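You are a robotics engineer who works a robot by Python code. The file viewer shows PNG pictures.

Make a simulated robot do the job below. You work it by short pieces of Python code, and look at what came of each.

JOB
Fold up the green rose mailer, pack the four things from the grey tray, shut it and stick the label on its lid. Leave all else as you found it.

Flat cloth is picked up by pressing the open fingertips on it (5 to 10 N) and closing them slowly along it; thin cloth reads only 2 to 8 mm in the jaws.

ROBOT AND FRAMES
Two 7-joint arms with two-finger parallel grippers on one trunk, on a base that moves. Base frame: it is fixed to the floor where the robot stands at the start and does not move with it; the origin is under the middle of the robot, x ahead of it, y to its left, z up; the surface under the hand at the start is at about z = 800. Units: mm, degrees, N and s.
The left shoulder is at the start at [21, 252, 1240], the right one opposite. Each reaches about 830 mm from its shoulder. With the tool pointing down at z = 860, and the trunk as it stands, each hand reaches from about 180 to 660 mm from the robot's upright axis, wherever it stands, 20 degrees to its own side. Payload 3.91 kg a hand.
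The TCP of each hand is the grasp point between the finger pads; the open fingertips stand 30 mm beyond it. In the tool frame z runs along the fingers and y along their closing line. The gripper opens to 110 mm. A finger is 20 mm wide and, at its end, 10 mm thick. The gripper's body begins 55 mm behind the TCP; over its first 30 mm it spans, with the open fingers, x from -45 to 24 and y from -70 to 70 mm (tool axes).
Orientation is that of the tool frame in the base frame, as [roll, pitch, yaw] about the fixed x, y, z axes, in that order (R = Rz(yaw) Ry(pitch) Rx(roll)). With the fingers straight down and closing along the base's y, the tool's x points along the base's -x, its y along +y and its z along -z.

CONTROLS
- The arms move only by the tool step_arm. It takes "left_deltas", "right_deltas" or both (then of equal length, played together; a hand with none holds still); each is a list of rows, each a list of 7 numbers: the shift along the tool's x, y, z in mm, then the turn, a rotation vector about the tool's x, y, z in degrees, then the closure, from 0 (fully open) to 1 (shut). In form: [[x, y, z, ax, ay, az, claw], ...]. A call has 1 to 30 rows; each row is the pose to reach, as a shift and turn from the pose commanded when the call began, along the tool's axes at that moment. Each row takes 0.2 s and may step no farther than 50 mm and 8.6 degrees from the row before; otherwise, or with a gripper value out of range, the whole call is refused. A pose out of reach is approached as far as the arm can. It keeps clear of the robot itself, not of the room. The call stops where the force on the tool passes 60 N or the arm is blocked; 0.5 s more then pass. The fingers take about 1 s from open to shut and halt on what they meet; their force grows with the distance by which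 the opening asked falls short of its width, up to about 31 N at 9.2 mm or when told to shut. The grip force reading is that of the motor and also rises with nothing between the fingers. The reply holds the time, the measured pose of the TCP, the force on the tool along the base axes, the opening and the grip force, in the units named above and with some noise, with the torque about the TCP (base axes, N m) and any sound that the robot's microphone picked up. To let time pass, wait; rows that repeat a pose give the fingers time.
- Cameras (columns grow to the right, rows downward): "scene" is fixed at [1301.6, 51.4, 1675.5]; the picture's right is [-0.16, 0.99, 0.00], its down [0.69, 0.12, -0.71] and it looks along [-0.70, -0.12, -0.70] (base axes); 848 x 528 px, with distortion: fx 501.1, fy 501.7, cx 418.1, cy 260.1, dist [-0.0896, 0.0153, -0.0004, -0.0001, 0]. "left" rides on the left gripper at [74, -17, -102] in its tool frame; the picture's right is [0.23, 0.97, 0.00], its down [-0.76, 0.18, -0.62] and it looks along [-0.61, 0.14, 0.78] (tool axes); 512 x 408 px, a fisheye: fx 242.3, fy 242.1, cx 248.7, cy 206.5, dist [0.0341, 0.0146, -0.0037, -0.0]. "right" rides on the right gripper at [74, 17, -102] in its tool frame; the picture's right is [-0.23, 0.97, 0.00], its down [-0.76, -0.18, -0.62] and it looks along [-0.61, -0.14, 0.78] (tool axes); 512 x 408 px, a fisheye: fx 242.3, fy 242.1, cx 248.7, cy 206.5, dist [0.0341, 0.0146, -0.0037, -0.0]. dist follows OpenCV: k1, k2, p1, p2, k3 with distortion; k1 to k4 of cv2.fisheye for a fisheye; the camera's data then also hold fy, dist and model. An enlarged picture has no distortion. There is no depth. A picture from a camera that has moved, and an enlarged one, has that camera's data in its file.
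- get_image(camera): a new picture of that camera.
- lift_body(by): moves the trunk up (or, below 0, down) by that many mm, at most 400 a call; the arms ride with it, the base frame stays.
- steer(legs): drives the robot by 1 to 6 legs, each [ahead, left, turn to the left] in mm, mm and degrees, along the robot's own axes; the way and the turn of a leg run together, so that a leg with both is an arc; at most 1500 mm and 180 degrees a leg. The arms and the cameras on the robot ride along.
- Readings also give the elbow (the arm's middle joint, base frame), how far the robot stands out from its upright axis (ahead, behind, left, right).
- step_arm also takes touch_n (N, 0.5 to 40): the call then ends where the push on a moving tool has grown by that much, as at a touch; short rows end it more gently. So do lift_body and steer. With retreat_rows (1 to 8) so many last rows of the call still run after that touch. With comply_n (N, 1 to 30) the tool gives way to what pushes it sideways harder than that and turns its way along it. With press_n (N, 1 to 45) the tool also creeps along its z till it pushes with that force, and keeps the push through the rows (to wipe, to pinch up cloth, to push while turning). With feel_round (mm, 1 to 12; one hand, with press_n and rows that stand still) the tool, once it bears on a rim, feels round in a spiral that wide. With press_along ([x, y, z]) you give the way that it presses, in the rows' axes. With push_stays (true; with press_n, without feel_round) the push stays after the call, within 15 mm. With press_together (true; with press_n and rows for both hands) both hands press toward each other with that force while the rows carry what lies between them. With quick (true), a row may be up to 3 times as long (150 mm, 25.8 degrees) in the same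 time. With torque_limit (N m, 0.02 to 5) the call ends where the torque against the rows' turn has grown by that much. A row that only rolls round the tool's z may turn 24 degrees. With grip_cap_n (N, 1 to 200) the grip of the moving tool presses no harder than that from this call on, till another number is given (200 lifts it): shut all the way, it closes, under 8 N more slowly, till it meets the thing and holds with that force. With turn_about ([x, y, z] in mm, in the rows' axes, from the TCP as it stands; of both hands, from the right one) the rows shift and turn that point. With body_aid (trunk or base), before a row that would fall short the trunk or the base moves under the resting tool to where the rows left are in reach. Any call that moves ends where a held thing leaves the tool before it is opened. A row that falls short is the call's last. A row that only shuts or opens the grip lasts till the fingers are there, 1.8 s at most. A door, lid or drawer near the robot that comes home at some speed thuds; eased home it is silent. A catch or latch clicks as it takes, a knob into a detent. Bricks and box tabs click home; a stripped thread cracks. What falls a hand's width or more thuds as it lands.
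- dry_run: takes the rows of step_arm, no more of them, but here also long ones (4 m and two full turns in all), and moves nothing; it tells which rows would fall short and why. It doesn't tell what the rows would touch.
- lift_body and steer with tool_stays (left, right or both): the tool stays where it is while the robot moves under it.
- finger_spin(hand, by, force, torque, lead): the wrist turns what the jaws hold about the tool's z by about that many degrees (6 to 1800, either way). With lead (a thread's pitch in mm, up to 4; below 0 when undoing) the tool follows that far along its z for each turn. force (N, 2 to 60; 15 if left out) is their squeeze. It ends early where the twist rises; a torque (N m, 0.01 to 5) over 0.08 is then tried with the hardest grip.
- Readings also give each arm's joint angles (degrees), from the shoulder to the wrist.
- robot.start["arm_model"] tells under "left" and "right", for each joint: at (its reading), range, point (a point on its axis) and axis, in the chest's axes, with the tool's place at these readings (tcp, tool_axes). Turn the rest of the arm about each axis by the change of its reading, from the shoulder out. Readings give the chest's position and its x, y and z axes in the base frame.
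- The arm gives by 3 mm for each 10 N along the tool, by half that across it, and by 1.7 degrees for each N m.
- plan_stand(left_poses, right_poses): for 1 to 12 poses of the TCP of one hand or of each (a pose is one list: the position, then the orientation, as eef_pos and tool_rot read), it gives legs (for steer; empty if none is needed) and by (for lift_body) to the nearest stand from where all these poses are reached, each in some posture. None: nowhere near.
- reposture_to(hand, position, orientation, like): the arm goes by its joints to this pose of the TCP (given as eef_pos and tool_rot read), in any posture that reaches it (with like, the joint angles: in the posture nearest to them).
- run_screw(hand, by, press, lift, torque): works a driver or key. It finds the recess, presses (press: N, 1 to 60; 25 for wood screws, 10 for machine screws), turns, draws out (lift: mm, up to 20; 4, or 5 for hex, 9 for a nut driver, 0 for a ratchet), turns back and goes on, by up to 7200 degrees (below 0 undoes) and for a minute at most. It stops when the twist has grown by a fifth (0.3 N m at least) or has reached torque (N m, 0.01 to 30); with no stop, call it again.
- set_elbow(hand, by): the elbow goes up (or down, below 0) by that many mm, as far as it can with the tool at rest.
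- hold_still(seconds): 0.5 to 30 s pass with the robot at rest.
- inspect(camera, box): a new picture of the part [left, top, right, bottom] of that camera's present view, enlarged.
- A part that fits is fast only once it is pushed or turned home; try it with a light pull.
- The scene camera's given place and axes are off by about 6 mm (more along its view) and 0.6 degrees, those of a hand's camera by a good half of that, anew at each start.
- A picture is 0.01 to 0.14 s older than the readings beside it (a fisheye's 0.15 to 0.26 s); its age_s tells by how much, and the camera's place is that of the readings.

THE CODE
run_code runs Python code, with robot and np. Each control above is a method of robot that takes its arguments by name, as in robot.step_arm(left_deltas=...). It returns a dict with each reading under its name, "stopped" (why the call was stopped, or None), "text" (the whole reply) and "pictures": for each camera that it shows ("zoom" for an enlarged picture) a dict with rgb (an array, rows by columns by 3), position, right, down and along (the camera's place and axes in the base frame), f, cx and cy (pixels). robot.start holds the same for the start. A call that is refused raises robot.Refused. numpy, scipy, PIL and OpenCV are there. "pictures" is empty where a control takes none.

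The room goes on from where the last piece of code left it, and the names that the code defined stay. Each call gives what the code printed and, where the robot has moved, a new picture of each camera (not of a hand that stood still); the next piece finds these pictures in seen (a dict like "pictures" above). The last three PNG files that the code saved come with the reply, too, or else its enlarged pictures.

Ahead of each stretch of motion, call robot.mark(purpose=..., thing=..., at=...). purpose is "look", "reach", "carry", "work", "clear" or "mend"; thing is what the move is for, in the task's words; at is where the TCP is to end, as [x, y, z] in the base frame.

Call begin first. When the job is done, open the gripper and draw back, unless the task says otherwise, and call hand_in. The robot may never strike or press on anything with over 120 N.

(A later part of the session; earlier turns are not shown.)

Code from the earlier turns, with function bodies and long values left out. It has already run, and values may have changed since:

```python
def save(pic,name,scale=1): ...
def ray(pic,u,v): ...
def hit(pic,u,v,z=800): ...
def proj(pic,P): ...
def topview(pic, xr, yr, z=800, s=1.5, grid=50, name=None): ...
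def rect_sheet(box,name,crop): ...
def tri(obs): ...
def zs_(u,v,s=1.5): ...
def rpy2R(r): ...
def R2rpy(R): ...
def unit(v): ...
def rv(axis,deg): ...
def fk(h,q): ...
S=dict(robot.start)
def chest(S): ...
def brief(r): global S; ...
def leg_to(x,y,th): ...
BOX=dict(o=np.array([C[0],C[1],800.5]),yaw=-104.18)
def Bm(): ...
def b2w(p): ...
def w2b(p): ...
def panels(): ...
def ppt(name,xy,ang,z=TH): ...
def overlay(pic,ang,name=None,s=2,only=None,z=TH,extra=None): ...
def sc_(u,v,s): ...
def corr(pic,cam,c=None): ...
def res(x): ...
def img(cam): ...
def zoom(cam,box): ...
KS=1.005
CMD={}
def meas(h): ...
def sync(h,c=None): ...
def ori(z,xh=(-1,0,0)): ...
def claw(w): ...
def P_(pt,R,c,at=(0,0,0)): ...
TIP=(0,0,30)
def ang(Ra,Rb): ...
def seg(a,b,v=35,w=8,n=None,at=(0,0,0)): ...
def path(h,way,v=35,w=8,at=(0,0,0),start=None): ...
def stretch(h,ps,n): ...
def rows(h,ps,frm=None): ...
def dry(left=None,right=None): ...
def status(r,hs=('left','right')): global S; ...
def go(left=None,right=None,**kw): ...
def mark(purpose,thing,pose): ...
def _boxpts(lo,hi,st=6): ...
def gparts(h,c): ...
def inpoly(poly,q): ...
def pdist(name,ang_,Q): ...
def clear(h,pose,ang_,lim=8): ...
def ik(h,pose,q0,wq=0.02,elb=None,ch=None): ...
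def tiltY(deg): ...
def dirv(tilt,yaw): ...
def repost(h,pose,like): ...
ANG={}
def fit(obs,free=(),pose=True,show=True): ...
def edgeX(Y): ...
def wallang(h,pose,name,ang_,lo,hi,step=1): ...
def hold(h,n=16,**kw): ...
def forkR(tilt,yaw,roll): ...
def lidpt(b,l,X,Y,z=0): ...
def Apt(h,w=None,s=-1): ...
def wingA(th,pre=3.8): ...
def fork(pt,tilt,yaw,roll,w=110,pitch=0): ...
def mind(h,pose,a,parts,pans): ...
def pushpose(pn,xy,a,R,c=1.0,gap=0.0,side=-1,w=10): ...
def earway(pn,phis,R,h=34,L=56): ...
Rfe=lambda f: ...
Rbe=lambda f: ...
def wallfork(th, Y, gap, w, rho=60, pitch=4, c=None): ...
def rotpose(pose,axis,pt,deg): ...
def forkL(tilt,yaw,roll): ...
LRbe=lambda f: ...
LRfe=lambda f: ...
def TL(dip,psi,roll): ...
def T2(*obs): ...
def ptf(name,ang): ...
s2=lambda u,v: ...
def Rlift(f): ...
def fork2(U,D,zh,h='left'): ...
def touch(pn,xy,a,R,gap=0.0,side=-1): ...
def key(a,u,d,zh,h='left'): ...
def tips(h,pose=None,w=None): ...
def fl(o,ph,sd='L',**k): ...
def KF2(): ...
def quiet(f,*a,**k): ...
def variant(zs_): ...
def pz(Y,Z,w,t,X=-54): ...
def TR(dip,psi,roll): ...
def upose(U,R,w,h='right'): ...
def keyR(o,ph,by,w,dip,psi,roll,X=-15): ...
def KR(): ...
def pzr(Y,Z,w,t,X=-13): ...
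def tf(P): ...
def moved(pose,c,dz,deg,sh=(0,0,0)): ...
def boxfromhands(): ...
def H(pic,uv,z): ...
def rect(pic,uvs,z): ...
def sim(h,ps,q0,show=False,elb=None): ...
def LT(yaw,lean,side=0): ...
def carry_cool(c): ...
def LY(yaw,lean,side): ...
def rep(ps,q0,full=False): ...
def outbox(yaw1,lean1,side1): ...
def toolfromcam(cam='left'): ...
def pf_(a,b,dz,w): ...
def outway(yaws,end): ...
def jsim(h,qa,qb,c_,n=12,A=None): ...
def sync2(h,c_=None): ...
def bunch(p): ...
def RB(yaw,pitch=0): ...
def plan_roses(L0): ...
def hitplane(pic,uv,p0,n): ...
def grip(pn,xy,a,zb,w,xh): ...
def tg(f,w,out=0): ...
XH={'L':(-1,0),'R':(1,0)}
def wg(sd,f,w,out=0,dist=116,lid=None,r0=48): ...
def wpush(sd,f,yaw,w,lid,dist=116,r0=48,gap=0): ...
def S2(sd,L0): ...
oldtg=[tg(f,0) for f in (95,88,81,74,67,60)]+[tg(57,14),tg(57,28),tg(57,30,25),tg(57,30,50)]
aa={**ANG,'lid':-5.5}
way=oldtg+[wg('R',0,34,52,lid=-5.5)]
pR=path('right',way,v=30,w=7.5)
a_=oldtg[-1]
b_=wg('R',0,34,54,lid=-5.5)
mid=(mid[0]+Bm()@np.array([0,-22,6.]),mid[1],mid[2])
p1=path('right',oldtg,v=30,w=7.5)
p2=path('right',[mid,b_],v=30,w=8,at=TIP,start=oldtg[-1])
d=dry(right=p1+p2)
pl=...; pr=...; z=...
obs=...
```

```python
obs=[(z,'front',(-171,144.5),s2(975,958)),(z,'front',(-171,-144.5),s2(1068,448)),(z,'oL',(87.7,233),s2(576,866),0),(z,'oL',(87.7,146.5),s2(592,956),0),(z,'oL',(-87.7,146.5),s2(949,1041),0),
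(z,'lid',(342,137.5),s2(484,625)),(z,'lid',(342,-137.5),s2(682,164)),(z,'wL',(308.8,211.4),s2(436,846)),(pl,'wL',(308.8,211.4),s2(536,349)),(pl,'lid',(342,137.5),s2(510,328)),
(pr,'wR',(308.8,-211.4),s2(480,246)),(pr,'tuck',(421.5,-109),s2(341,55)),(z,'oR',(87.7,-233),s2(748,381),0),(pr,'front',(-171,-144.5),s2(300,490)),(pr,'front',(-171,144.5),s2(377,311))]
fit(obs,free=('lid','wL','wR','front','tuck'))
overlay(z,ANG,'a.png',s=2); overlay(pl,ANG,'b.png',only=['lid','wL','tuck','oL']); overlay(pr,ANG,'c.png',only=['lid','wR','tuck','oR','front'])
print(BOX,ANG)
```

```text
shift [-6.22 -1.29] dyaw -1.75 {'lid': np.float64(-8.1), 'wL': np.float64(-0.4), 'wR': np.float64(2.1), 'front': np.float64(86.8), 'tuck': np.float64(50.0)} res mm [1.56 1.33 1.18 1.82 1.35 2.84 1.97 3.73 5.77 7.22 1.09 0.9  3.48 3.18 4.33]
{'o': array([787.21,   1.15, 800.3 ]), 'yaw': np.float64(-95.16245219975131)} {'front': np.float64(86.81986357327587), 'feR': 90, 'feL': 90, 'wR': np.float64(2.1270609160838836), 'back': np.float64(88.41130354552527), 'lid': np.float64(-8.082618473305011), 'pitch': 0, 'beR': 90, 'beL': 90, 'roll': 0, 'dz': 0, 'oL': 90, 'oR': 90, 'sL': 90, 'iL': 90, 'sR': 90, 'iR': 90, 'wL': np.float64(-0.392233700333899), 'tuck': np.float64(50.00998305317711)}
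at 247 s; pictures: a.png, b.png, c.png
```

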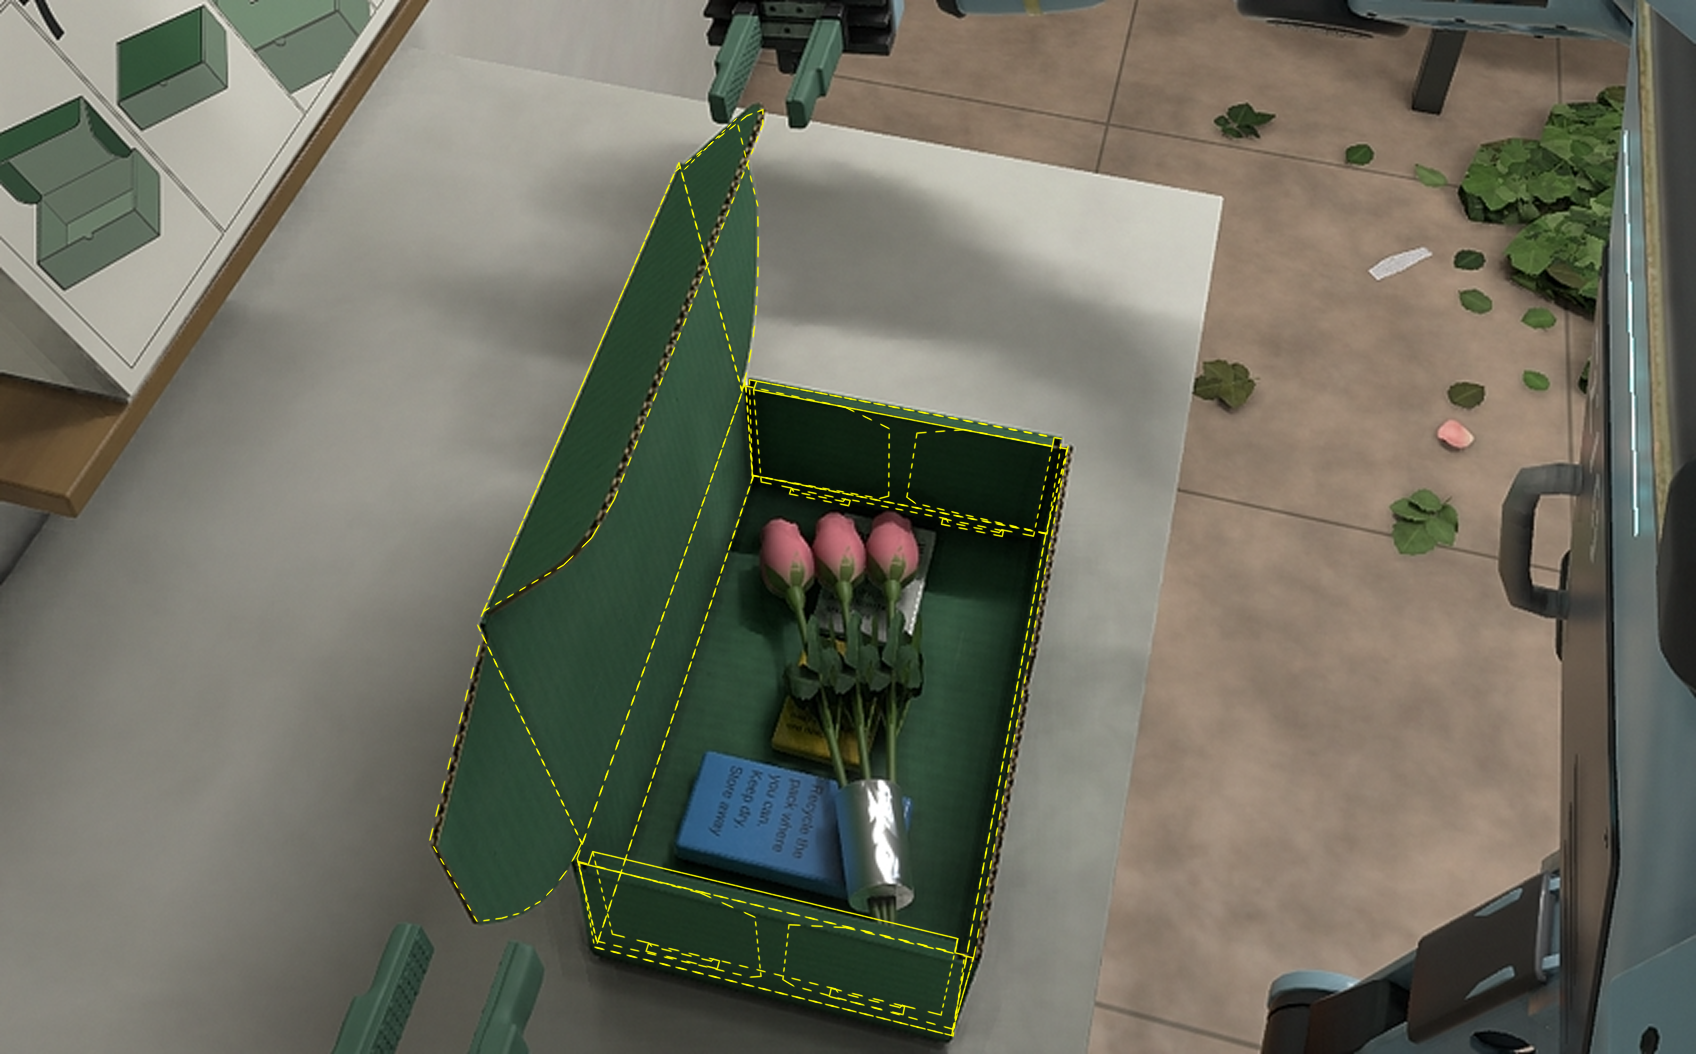

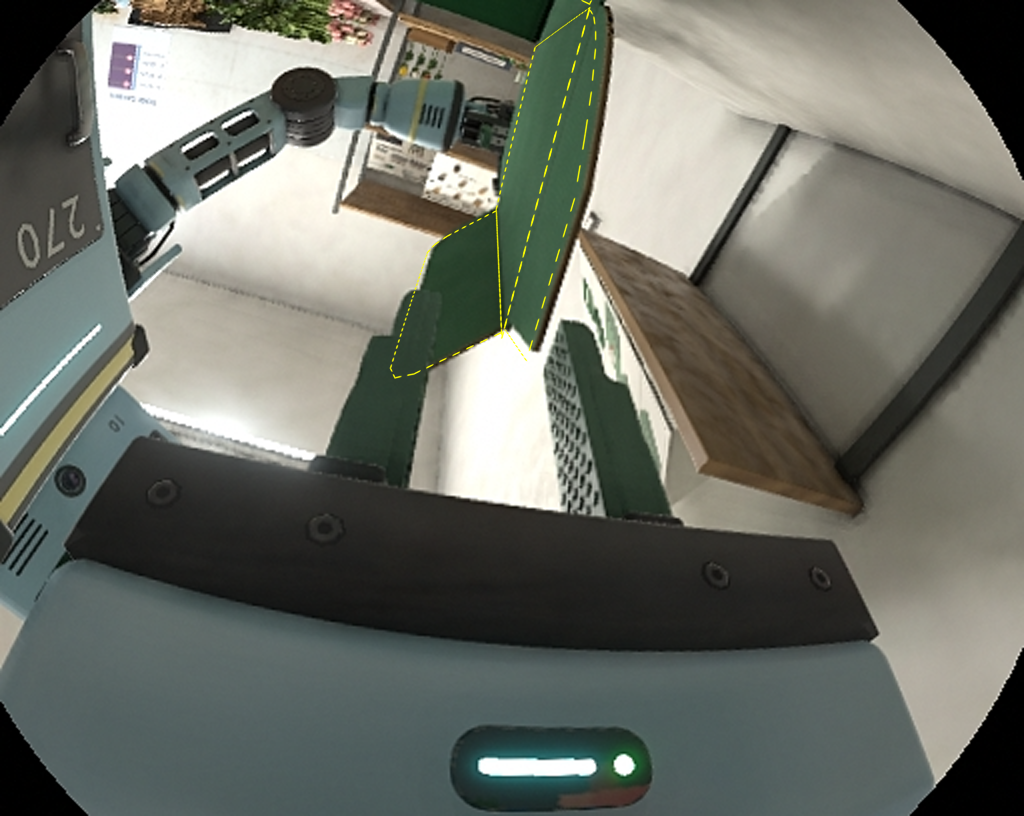

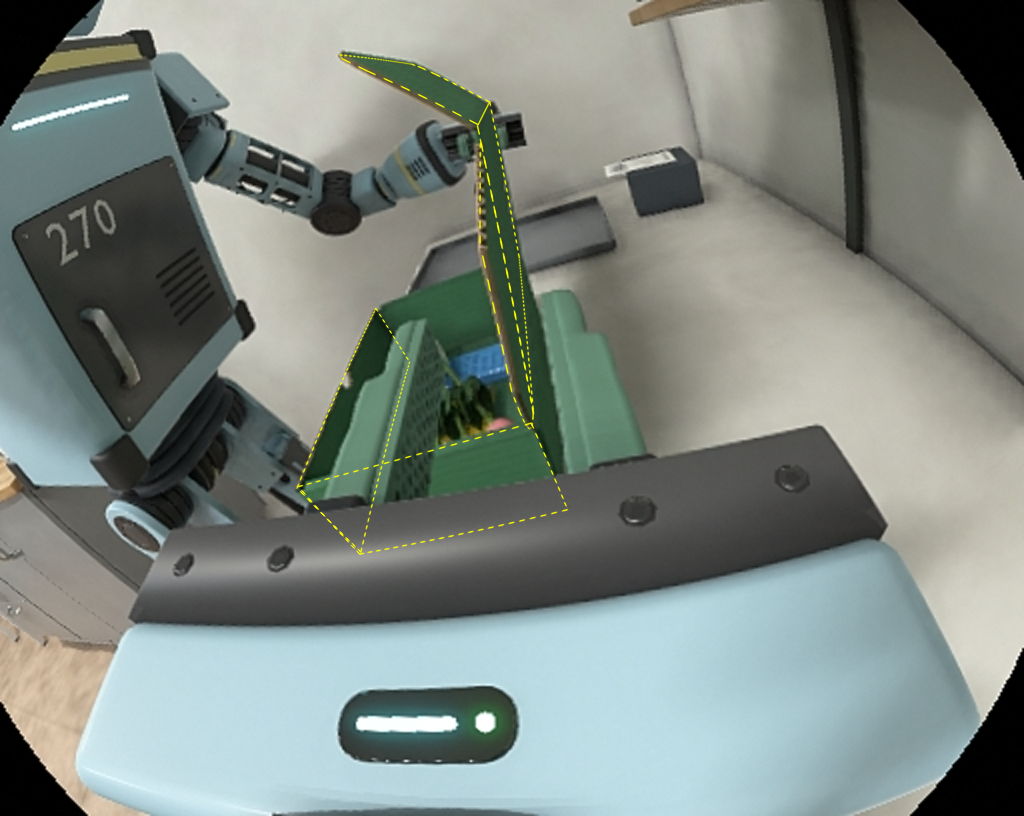

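```python
def S3(sd,L0,dist=120):
    A=[(wg(sd,f,0,dist=dist,r0=50),{**ANG,'w'+sd:f}) for f in (6,13,20,27,34,41,48,55)]
    K=[(58,55,14,L0),(66,54,26,L0),(75,51,32,L0),(84,46,32,L0),(92,40,32,L0+1),(97,33,32,L0+4),(98,26,32,L0+9),(98,20,32,L0+15),(98,14,32,L0+21),(98,8,32,L0+27),(98,3,28,L0+33),(98,2,18,L0+40),(98,2,9,L0+47),(98,2,4,L0+54),(98,2,4,L0+61)]
    B=[wpush(sd,*k,dist=dist,r0=50) for k in K]
    return A,B
L0=ANG['lid']
sync2('left'); 
for sd,h in (('L','left'),('R','right')):
    A,B=S3(sd,L0)
    ps=[wg(sd,0,22,dist=120,r0=50)]+[p for p,a in A+B]
    o=sim(h,path(h,ps,v=25,w=7),S[h+'_joint angles'])
    o2=sim(h,ps,S[h+'_joint angles'])
    print(sd,len(o))
    for (p,a),(q,e) in zip(A+B,o2[1:]):
        print(' w%3d elev %3d'%(a['w'+sd],180-88.4-a['lid']),np.round(tips(h,p)).astype(int).tolist(),np.round(q).astype(int),np.round(e).astype(int),[c for c in clear(h,p,a,9)])
    d=dry(**{h:ps})
```

```text
L 33
 w  6 elev  99 [[101, 188, 209], [111, 189, 208]] [ 30  31 -16  92 118 -67 -67] [-212  485  174] ['f+-wL 0', 'f--wL 0']
 w 13 elev  99 [[96, 186, 210], [105, 188, 209]] [ 25  33 -14 101 114 -58 -63] [-238  496  169] ['f+-wL 0', 'f--wL 0']
 w 20 elev  99 [[90, 184, 211], [99, 187, 210]] [ 20  34 -14 108 108 -48 -58] [-262  505  168] ['f+-wL 0', 'f--wL 0']
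 w 27 elev  99 [[85, 181, 212], [93, 186, 211]] [ 16  36 -15 115  99 -38 -50] [-281  515  170] ['f+-wL 0', 'f--wL 0']
 w 34 elev  99 [[80, 178, 213], [88, 183, 212]] [ 13  38 -17 121  84 -29 -36] [-294  523  173] ['f+-wL 0', 'f--wL 0']
 w 41 elev  99 [[75, 174, 214], [82, 180, 212]] [ 10  34 -16 127  62 -29 -19] [-313  507  159] ['f+-wL 0', 'f--wL 0']
 w 48 elev  99 [[71, 169, 214], [78, 176, 213]] [  5  25 -13 131  44 -34 -11] [-339  461  133] ['f+-wL 0', 'f--wL 0']
 w 55 elev  99 [[68, 164, 215], [73, 172, 214]] [  2  15 -13 134  30 -39  -8] [-364  409  116] ['f+-wL 0', 'f--wL 0']
 w 58 elev  99 [[59, 152, 216], [73, 171, 214]] [  1  14 -13 135  28 -40  -8] [-367  402  115] ['f+-wL 0']
 w 66 elev  99 [[48, 136, 218], [69, 165, 215]] [  1  13 -15 136  27 -40  -8] [-370  397  114] ['f+-wL 0']
 w 75 elev  99 [[40, 125, 220], [66, 158, 215]] [  2  15 -16 135  31 -39  -9] [-365  408  116] ['f+-wL 0']
 w 84 elev  99 [[36, 120, 220], [65, 150, 215]] [  4  20 -17 134  38 -37 -10] [-349  434  123] ['f+-wL 0']
 w 92 elev  98 [[30, 116, 220], [62, 143, 215]] [  7  27 -20 131  48 -32 -14] [-329  469  137] ['f+-wL 0']
 w 97 elev  95 [[21, 115, 217], [56, 138, 213]] [ 12  38 -27 128  65 -21 -25] [-302  518  168] ['f+-wL 0', 'f--wL 9']
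 w 98 elev  90 [[8, 118, 210], [46, 136, 210]] [ 19  47 -36 124 105 -14 -63] [-276  554  203] ['f+-wL 0', 'f--wL 8']
 w 98 elev  84 [[-6, 122, 201], [34, 136, 205]] [ 13  40 -27 121 115 -28 -82] [-300  531  177] ['f+-wL 0', 'f--wL 8']
 w 98 elev  78 [[-18, 125, 190], [22, 135, 198]] [ 12  38 -24 117 119 -39 -93] [-304  519  169] ['f+-wL 0', 'f--wL 7']
 w 98 elev  72 [[-29, 129, 178], [11, 135, 191]] [  13   37  -23  114  121  -47 -101] [-299  514  166] ['f+-wL 0', 'f--wL 8']
 w 98 elev  66 [[-34, 132, 167], [1, 134, 182]] [  14   36  -24  111  121  -53 -107] [-292  512  165] ['f+-wL 0', 'f--wL 4']
 w 98 elev  59 [[-34, 133, 156], [-10, 134, 170]] [  13   35  -23  109  121  -56 -116] [-297  506  160] ['f+-wL 0', 'f--wL 2']
 w 98 elev  52 [[-34, 134, 146], [-19, 134, 158]] [  12   33  -22  108  120  -58 -124] [-305  499  155] ['f+-wL 0', 'f--wL 1']
 w 98 elev  45 [[-36, 134, 134], [-26, 134, 144]] [  10   32  -21  107  119  -59 -133] [-313  492  150] ['f+-wL 0', 'f--wL 0']
 w 98 elev  38 [[-41, 134, 118], [-32, 134, 129]] [   9   30  -20  105  118  -61 -142] [-320  484  145] ['f+-wL 0', 'f--wL 0']
DRY: every row is in reach
R 33
 w  6 elev  99 [[111, -189, 208], [101, -188, 209]] [ 44  44 -30  72 140 -80  98] [-224 -404  241] ['f+-wR 0', 'f--wR 0']
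 w 13 elev  99 [[105, -188, 209], [96, -186, 210]] [ 37  48 -27  82 140 -69  99] [-256 -421  240] ['f+-wR 0', 'f--wR 0']
 w 20 elev  99 [[99, -187, 210], [90, -184, 211]] [ 31  51 -24  91 140 -58 101] [-285 -434  242] ['f+-wR 0', 'f--wR 0']
 w 27 elev  99 [[93, -186, 211], [85, -181, 212]] [ 24  55 -22  99 139 -47 102] [-311 -444  248] ['f+-wR 0', 'f--wR 0']
 w 34 elev  99 [[88, -183, 212], [80, -178, 213]] [ 19  57 -20 107 138 -35 104] [-332 -453  256] ['f+-wR 0', 'f--wR 0']
 w 41 elev  99 [[82, -180, 212], [75, -174, 214]] [ 14  60 -20 114 135 -22 107] [-347 -462  267] ['f+-wR 0', 'f--wR 0']
 w 48 elev  99 [[78, -176, 213], [71, -169, 214]] [ 13  65 -24 120 132  -8 110] [-352 -472  286] ['f+-wR 0', 'f--wR 0']
 w 55 elev  99 [[73, -172, 214], [68, -164, 215]] [ 21  70 -39 126 132   9 111] [-339 -485  316] ['f+-wR 0', 'f--wR 0']
 w 58 elev  99 [[73, -171, 214], [59, -152, 216]] [ 23  71 -41 127 133  11 110] [-337 -486  318] ['f+-wR 0']
 w 66 elev  99 [[69, -165, 215], [48, -136, 218]] [ 24  71 -43 129 134  12 109] [-335 -486  318] ['f+-wR 0']
 w 75 elev  99 [[66, -158, 215], [40, -125, 220]] [ 22  70 -41 128 132   8 110] [-337 -484  313] ['f+-wR 0']
 w 84 elev  99 [[65, -150, 215], [36, -120, 220]] [ 18  67 -34 126 129  -1 113] [-343 -478  297] ['f+-wR 0']
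 w 92 elev  98 [[62, -143, 215], [30, -116, 220]] [ 13  61 -25 123 129 -14 110] [-352 -463  269] ['f+-wR 0']
 w 97 elev  95 [[56, -138, 213], [21, -115, 217]] [ 10  55 -18 118 132 -27 103] [-358 -445  241] ['f+-wR 0', 'f--wR 9']
 w 98 elev  90 [[46, -136, 210], [8, -118, 210]] [ 10  51 -15 113 135 -40  94] [-360 -429  221] ['f+-wR 0', 'f--wR 8']
 w 98 elev  84 [[34, -136, 205], [-6, -122, 201]] [ 10  48 -13 109 136 -51  85] [-358 -418  209] ['f+-wR 0', 'f--wR 8']
 w 98 elev  78 [[22, -135, 198], [-18, -125, 190]] [ 12  46 -13 105 137 -60  78] [-351 -411  202] ['f+-wR 0', 'f--wR 7']
 w 98 elev  72 [[11, -135, 191], [-29, -129, 178]] [ 14  45 -14 101 136 -68  72] [-340 -407  199] ['f+-wR 0', 'f--wR 8']
 w 98 elev  66 [[1, -134, 182], [-34, -132, 167]] [ 17  44 -15  97 135 -74  65] [-330 -403  197] ['f+-wR 0', 'f--wR 4']
 w 98 elev  59 [[-10, -134, 170], [-34, -133, 156]] [ 16  42 -15  96 133 -77  58] [-332 -397  191] ['f+-wR 0', 'f--wR 2']
 w 98 elev  52 [[-19, -134, 158], [-34, -134, 146]] [ 15  41 -14  95 132 -78  50] [-337 -390  184] ['f+-wR 0', 'f--wR 1']
 w 98 elev  45 [[-26, -134, 144], [-36, -134, 134]] [ 14  39 -13  93 131 -80  42] [-341 -382  178] ['f+-wR 0', 'f--wR 0']
 w 98 elev  38 [[-32, -134, 129], [-41, -134, 118]] [ 13  37 -12  91 129 -82  33] [-345 -374  171] ['f+-wR 0', 'f--wR 0']
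DRY: every row is in reach
at 247 s; pictures: scene
```

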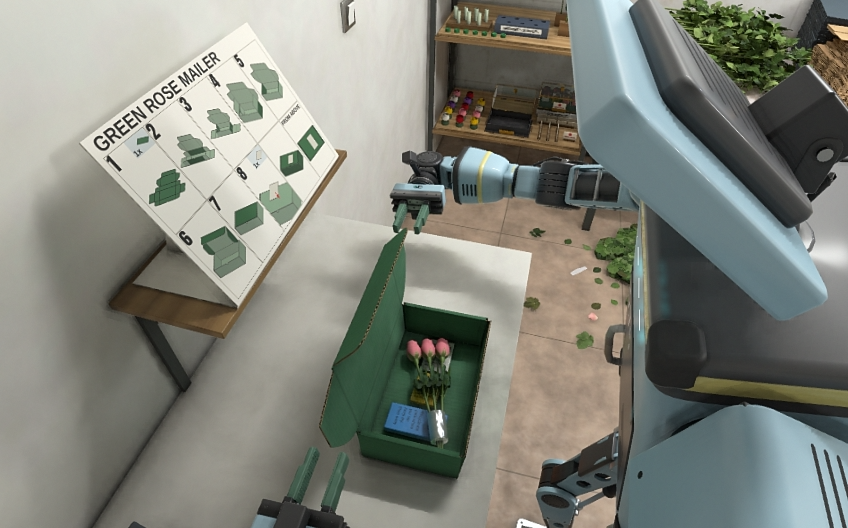

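```python
def shiftp(p,d): return (p[0]+Bm()@np.array(d,float),p[1],p[2])
gL=[shiftp(wg('L',0,w_,o_,dist=120,r0=50),(1,0,0)) for w_,o_ in ((30,30),(24,8),(20,0),(0,0),(0,0))]
gR=[wg('R',1,w_,o_,dist=120,r0=50) for w_,o_ in ((30,30),(24,8),(20,0),(0,0),(0,0))]
pL=path('left',gL,v=25); pR=path('right',gR,v=28)
print(len(pL),len(pR))
mark('reach','side wings of the mailer lid',gL[-1])
r=go(left=pL,right=pR,grip_cap_n=20)
z=zoom('scene',[300,200,560,480]); overlay(z,ANG,'a.png',s=1.5,only=['lid','wL','wR','tuck','oL','oR','front'])
```

```text
6 5
t=249.8 stopped: None {'left_mean force': [-0.09, 0.79, 0.1], 'right_mean force': [0.12, 0.14, -0.38], "left joints allow a turn about the tool's z of": [110.0, -260.0], "right joints allow a turn about the tool's z of": [90.0, -280.0], 'stops so far': 3}
   left tcp(box) [115.59 219.28 209.8 ] tip [115.41 189.28 209.79] F(box) [0.68 0.26 0.4 ] w 1.9 g 19.0 dev [3.11 1.08 2.33] 0.3 q [ 36.  29. -17.  84. 121. -76. -70.]
   right tcp(box) [ 109.58 -218.84  207.4 ] tip [ 110.17 -188.85  207.35] F(box) [-0.29 -0.13 -0.5 ] w 2.2 g 19.1 dev [-0.52 -0.63 -0.31] 0.2 q [ 50.  41. -34.  63. 141. -88.  95.]
at 250 s; pictures: scene, right, left, a.png
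```

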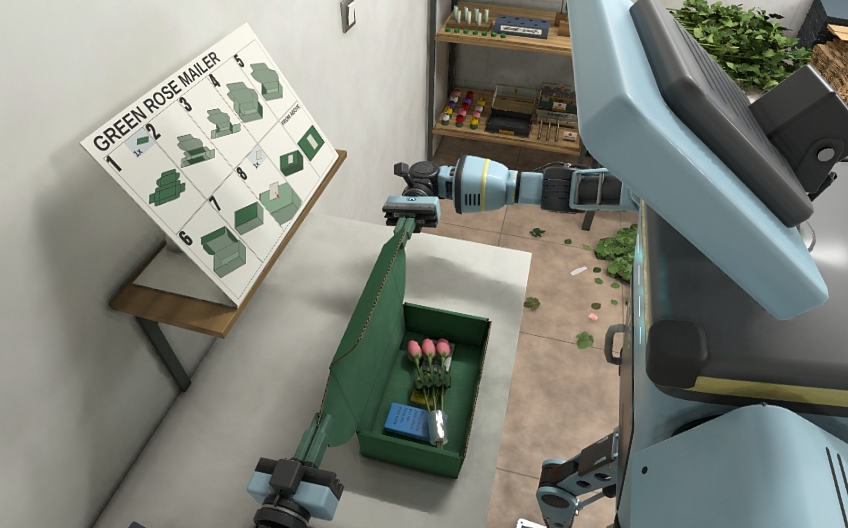

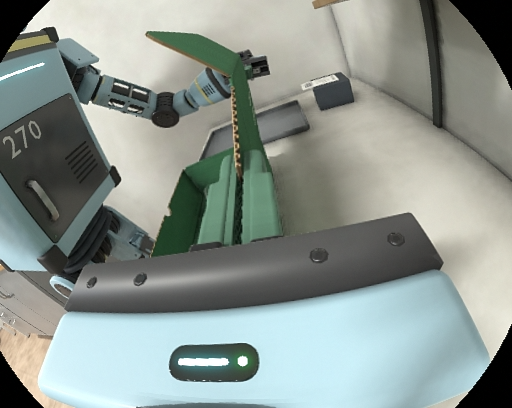

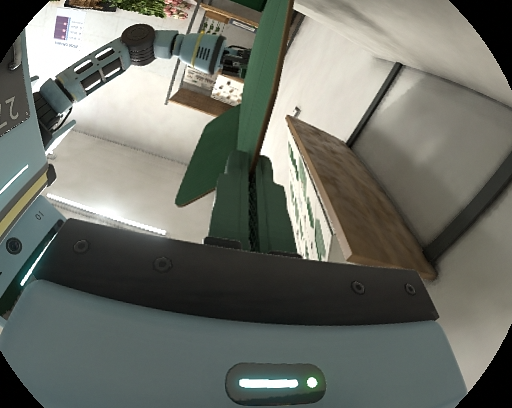

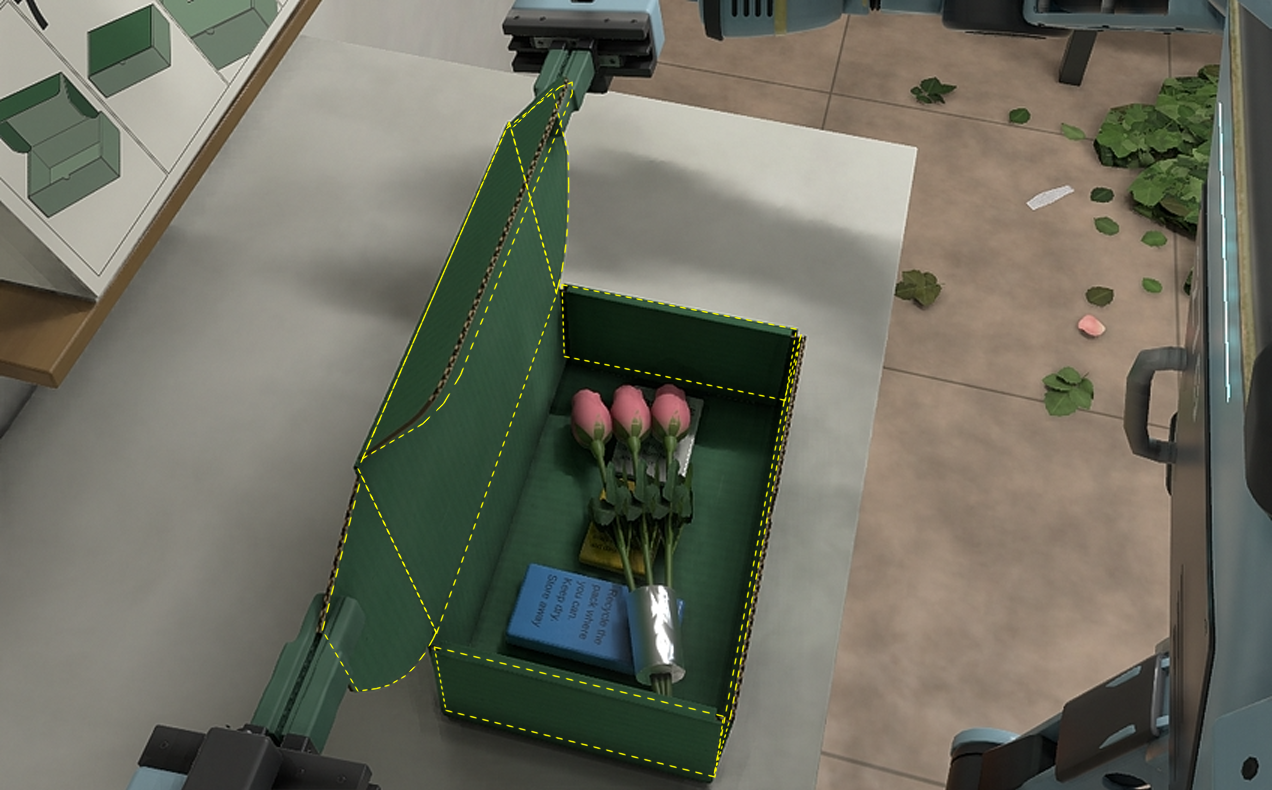

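```python
for h in ('left','right'):
    P=np.array([toolfromcam(h)[0] for i in range(4)])
    print(h,np.round((P-CMD[h][0])@Bm(),1).tolist())
r=robot.get_image(camera='left'); print({k:v for k,v in r.items() if k not in('pictures','text')}.keys())
```

```text
left [[2.9, 1.2, 0.8], [2.9, 1.2, 0.8], [2.9, 1.2, 0.8], [2.9, 1.2, 0.8]]
right [[0.9, -0.4, -2.7], [0.9, -0.4, -2.7], [0.9, -0.4, -2.7], [0.9, -0.4, -2.7]]
dict_keys(['stopped', 'taken'])
at 250 s; pictures: none, as the robot has not moved
```

```python
CMD['left']=shiftp(CMD['left'],(2.5,1,1.5)); CMD['right']=shiftp(CMD['right'],(0,-0.5,-1.5))
AL,BL=S3('L',L0); AR,BR=S3('R',L0)
def dense(h,ps,start=None):
    cur=CMD[h] if start is None else start; out=[]
    for p in ps: out+=seg(cur,p,v=45,w=8.5); cur=p
    return out
wl=[shiftp(p,(1.5,0,0)) for p,a in AL+BL[:7]]; wr=[p for p,a in AR+BR[:7]]
# same number of rows for each key pose in both hands
def pair(wl,wr,v=40,w=8.3,nmin=None):
    L=[];R_=[];cl=CMD['left'];cr=CMD['right']
    for i,(a,b) in enumerate(zip(wl,wr)):
        n=max(len(seg(cl,a,v,w,at=TIP)),len(seg(cr,b,v,w,at=TIP)),1 if nmin is None else nmin[i])
        L+=seg(cl,a,n=n,at=TIP); R_+=seg(cr,b,n=n,at=TIP); cl,cr=a,b
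    return L,R_
pL,pR=pair(wl,wr,nmin=[1]*8+[2,2,2,2,1,1,1])
print(len(pL))
d=dry(left=pL,right=pR)
if 'every row' in d['text']:
    mark('work','fold the side wings of the mailer lid in',wl[-1])
    r=go(left=pL,right=pR)
    a=BL[6][1].copy(); a['wR']=98
    z=zoom('scene',[300,200,560,480]); overlay(z,a,'a.png',s=2,only=['lid','wL','wR','tuck','oL','oR','front'])
    pl=img('left'); pr=img('right'); overlay(pl,a,'b.png',only=['lid','wL','tuck','oL']); overlay(pr,a,'c.png',only=['lid','wR','tuck','oR','front'])
```

```text
20
DRY: every row is in reach
t=254.3 stopped: None {"left joints allow a turn about the tool's z of": [110.0, -290.0], "right joints allow a turn about the tool's z of": [100.0, -280.0], 'stops so far': 3}
   left tcp(box) [ 14.96 152.75 208.7 ] tip [ 28.19 125.83 208.42] F(box) [0.21 2.13 0.7 ] w 32.4 g 0.3 dev [-0.31 -1.4  -1.63] 0.5 q [ 15.  42. -31. 124.  98. -19. -59.]
   right tcp(box) [  14.67 -152.91  211.5 ] tip [  27.88 -125.98  211.43] F(box) [-0.44 -1.75  1.6 ] w 32.3 g 0.3 dev [0.9  1.23 1.17] 0.3 q [ 10.  52. -16. 113. 138. -38.  91.]
at 254 s; pictures: scene, right, left, a.png, b.png, c.png
```

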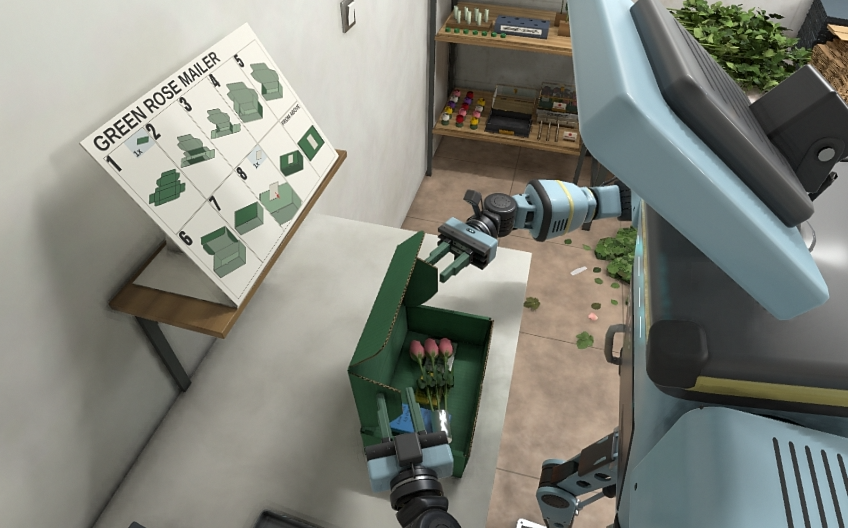

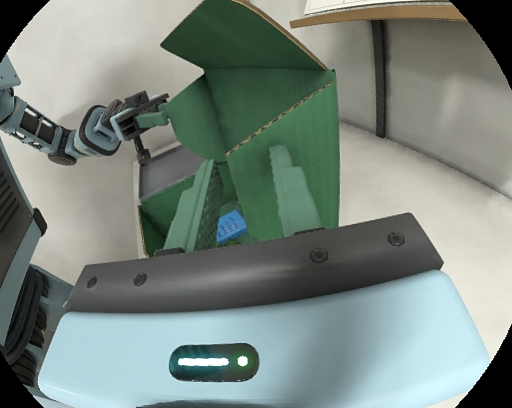

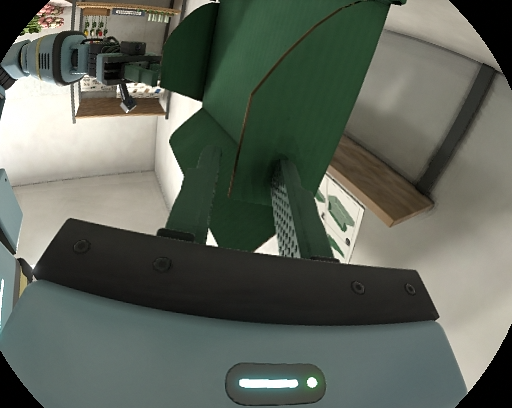

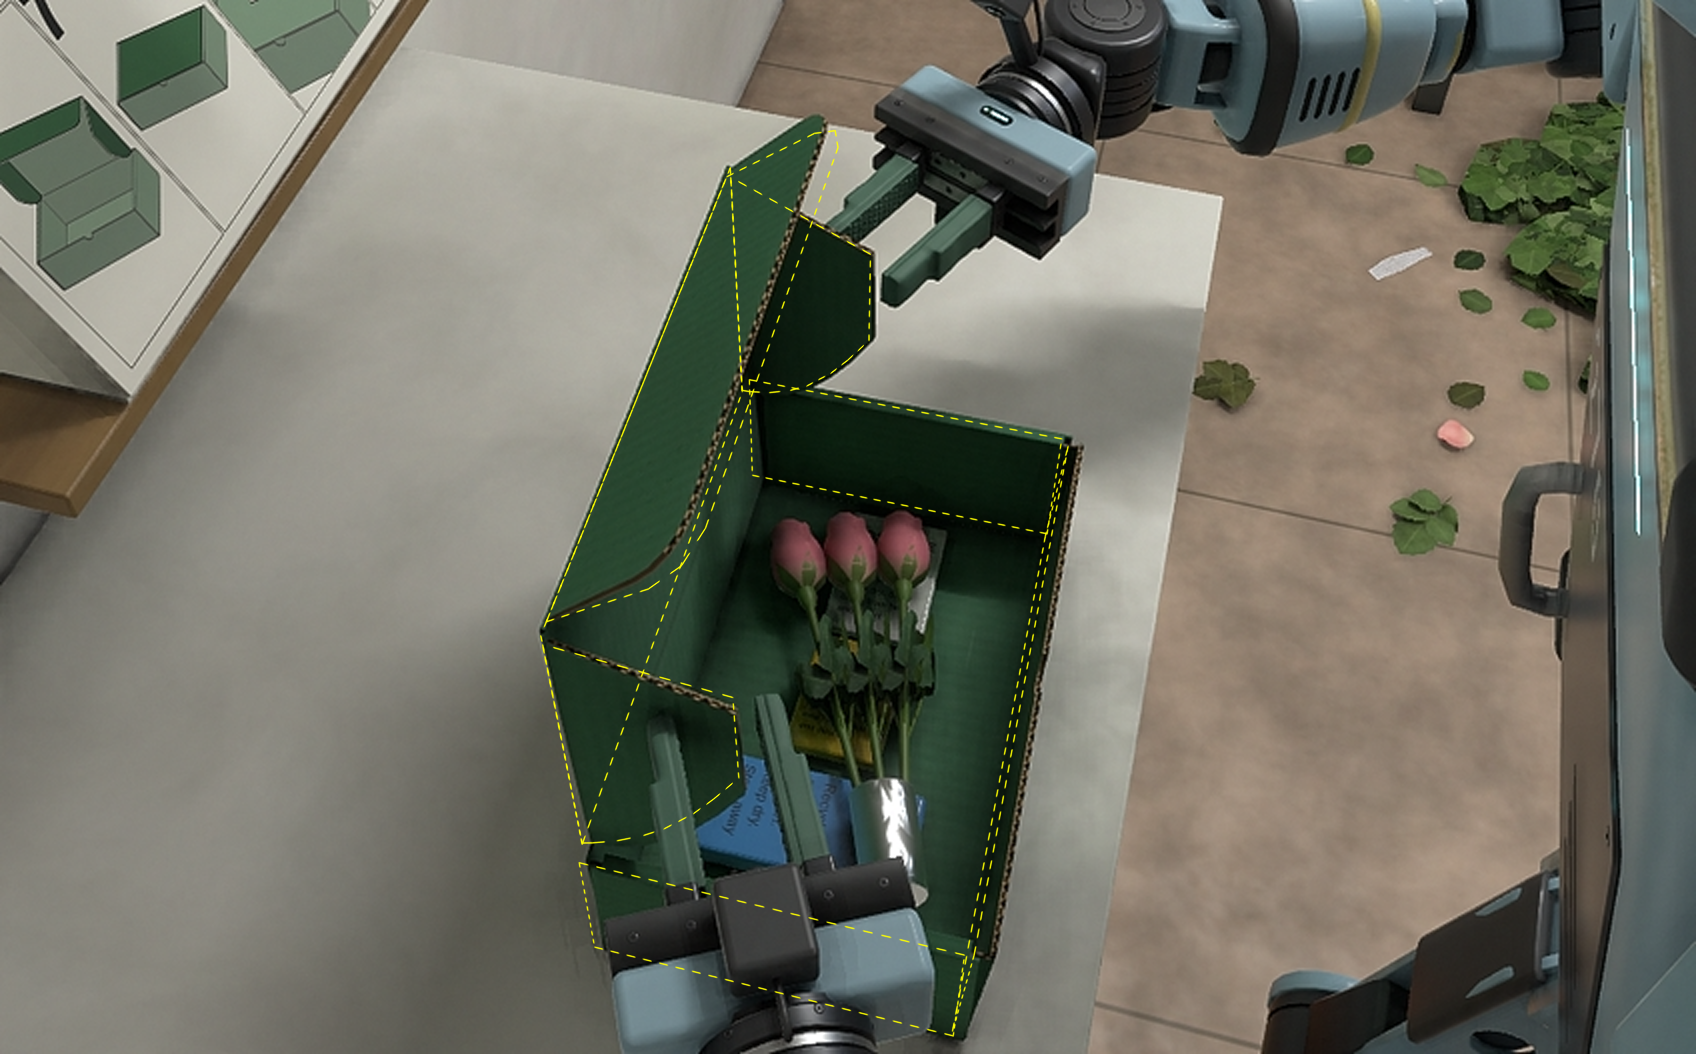

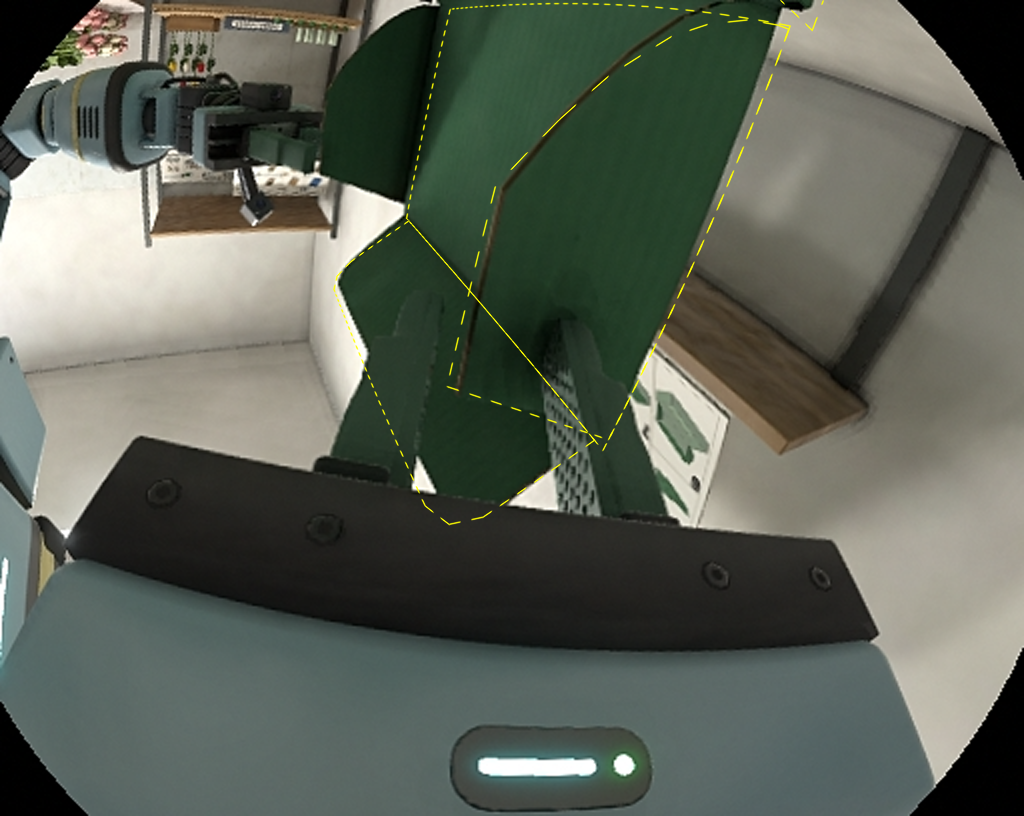

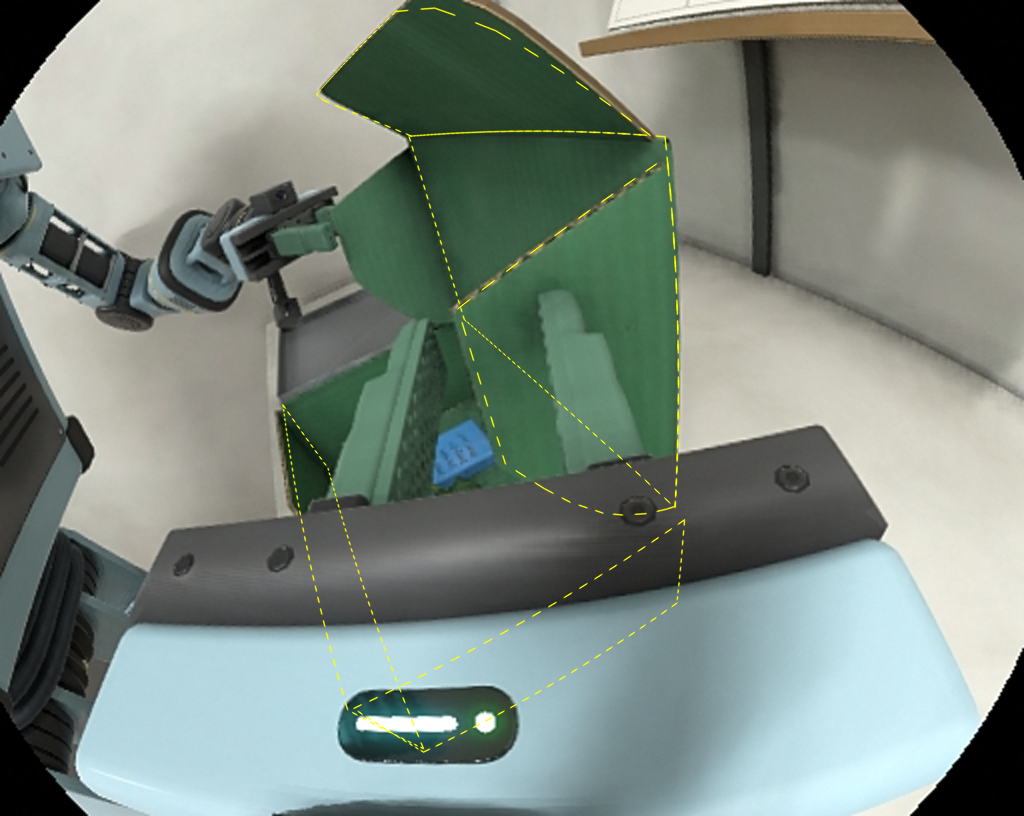

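```python
ANG.update(wL=98,wR=98,lid=1,tuck=45)
obs=[(z,'front',(-171,144.5),s2(992,957)),(z,'front',(-171,-144.5),s2(1079,445)),(z,'oL',(-87.7,146.5),s2(963,1039),0),(z,'oL',(87.7,233),s2(590,862),0),
(z,'lid',(342,137.5),s2(543,632),0),(z,'lid',(342,-137.5),s2(729,168),0),(z,'wL',(308.8,211.4),s2(736,709),1.5),(z,'wR',(308.8,-211.4),s2(874,254),1.5),(z,'wR',(245.3,-211.5),s2(874,338),1.5),
(pr,'wR',(308.8,-211.4),s2(455,311),1.5),(pl,'wL',(308.8,211.4),s2(459,389),1.5),(pl,'wL',(245.3,211.5),s2(503,188),1.5)]
fit(obs,free=('lid','wL','wR'))
print(ANG)
overlay(z,ANG,'a.png',s=2,only=['lid','wL','wR','tuck','oL','oR','front'])
for sd,h in (('L','left'),('R','right')):
    t=tips(h); Rp_,t_=ptf('w'+sd,ANG)
    print(sd,[np.round((np.array(q)-t_)@Rp_,1) for q in t])
    p=wpush(sd,98,26,32,ANG['lid'],dist=120,r0=50)[0]; print((p[0]-CMD[h][0])@Bm(),ang(p[1],CMD[h][1]))
```

```text
shift [-4.79 -2.17] dyaw -0.09 {'lid': np.float64(-0.1), 'wL': np.float64(93.0), 'wR': np.float64(100.5)} res mm [3.9  0.99 0.67 2.16 1.99 1.88 0.38 1.04 0.72 1.74 5.91 3.87]
{'front': np.float64(86.81986357327587), 'feR': 90, 'feL': 90, 'wR': np.float64(100.48706395281101), 'back': np.float64(88.41130354552527), 'lid': np.float64(-0.12014890903914924), 'pitch': 0, 'beR': 90, 'beL': 90, 'roll': 0, 'dz': 0, 'oL': 90, 'oR': 90, 'sL': 90, 'iL': 90, 'sR': 90, 'iR': 90, 'wL': np.float64(93.02728556450445), 'tuck': 45}
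L [array([290.9, 218.7,  18.3]), array([291.3, 179.7,   1.6])]
[-3.85 -2.2   1.36] 1.041223445249446
R [array([ 294.6, -180. ,    0.5]), array([ 293.7, -220.8,   11.8])]
[-2.82 -2.2   1.36] 1.0412234452494464
at 254 s; pictures: a.png
```

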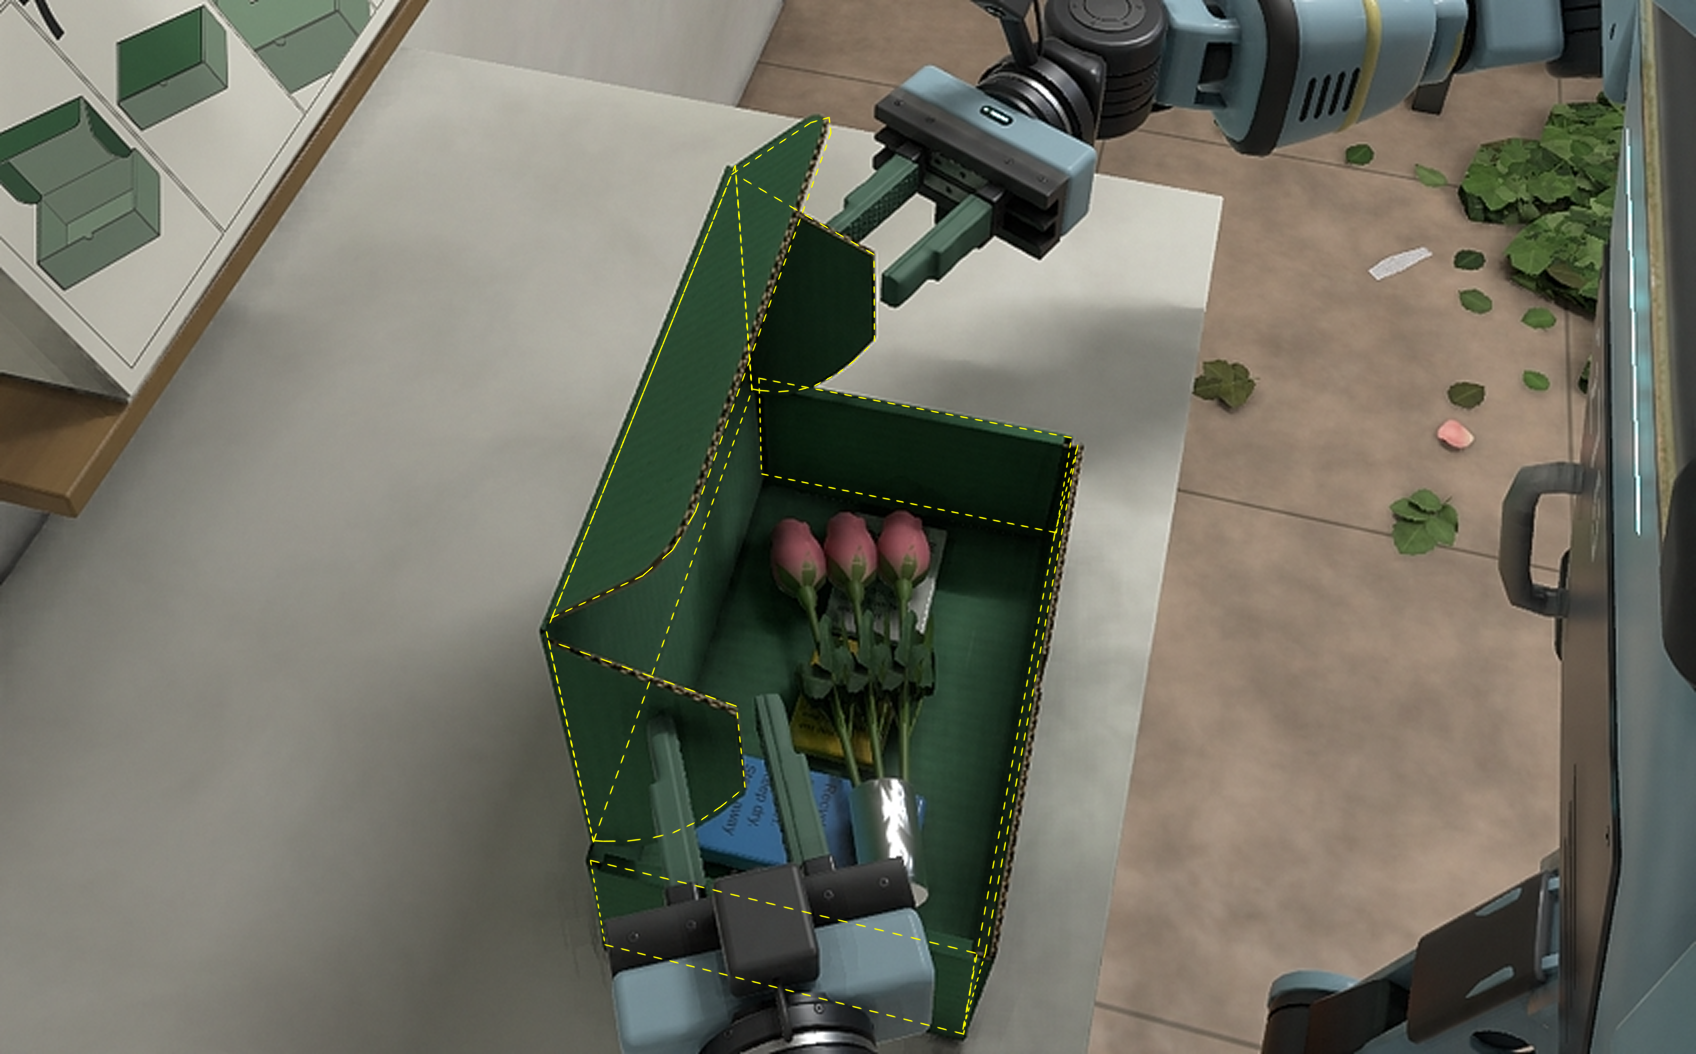

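```python
K1=[(99,22,32,4),(100,16,32,10),(100,10,32,16),(99,4,32,22),(98,-1,28,28)]
K2=[(98,-2,18,34),(98,-2,9,41),(98,-2,4,48),(98,-2,4,54)]
wl=[wpush('L',*k,dist=118,r0=47)[0] for k in K1]; wr=[wpush('R',*k,dist=120,r0=47)[0] for k in K1]
pL,pR=pair(wl,wr,nmin=[2]*5)
d=dry(left=pL,right=pR)
if 'every row' in d['text']:
    mark('work','swing the mailer lid down with its wings inside the side walls',wl[-1])
    r=go(left=pL,right=pR)
    a={**ANG,'wL':98,'wR':98,'lid':28}
    z=zoom('scene',[300,200,560,480]); overlay(z,a,'a.png',s=2,only=['lid','wL','wR','tuck','oL','oR','front'])
    pl=img('left'); pr=img('right'); overlay(pl,a,'b.png',only=['lid','wL','tuck','oL']); overlay(pr,a,'c.png',only=['lid','wR','tuck','oR','front'])
```

```text
DRY: every row is in reach
t=257.2 stopped: None {"left joints allow a turn about the tool's z of": [70.0, -310.0], "right joints allow a turn about the tool's z of": [130.0, -250.0], 'stops so far': 3}
   left tcp(box) [-16.89 164.36 166.9 ] tip [-17.29 134.37 166.71] F(box) [1.2  2.22 0.9 ] w 28.7 g 0.5 dev [-0.08 -0.49 -1.32] 0.2 q [  15.   34.  -22.  109.  118.  -59. -109.]
   right tcp(box) [ -16.95 -165.02  171.7 ] tip [ -17.3  -135.03  171.49] F(box) [ 0.61 -1.15  0.3 ] w 28.3 g 0.4 dev [ 0.75 -0.17  1.68] 0.2 q [ 19.  46. -18.  96. 135. -77.  62.]
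at 257 s; pictures: scene, right, left, a.png, b.png, c.png
```

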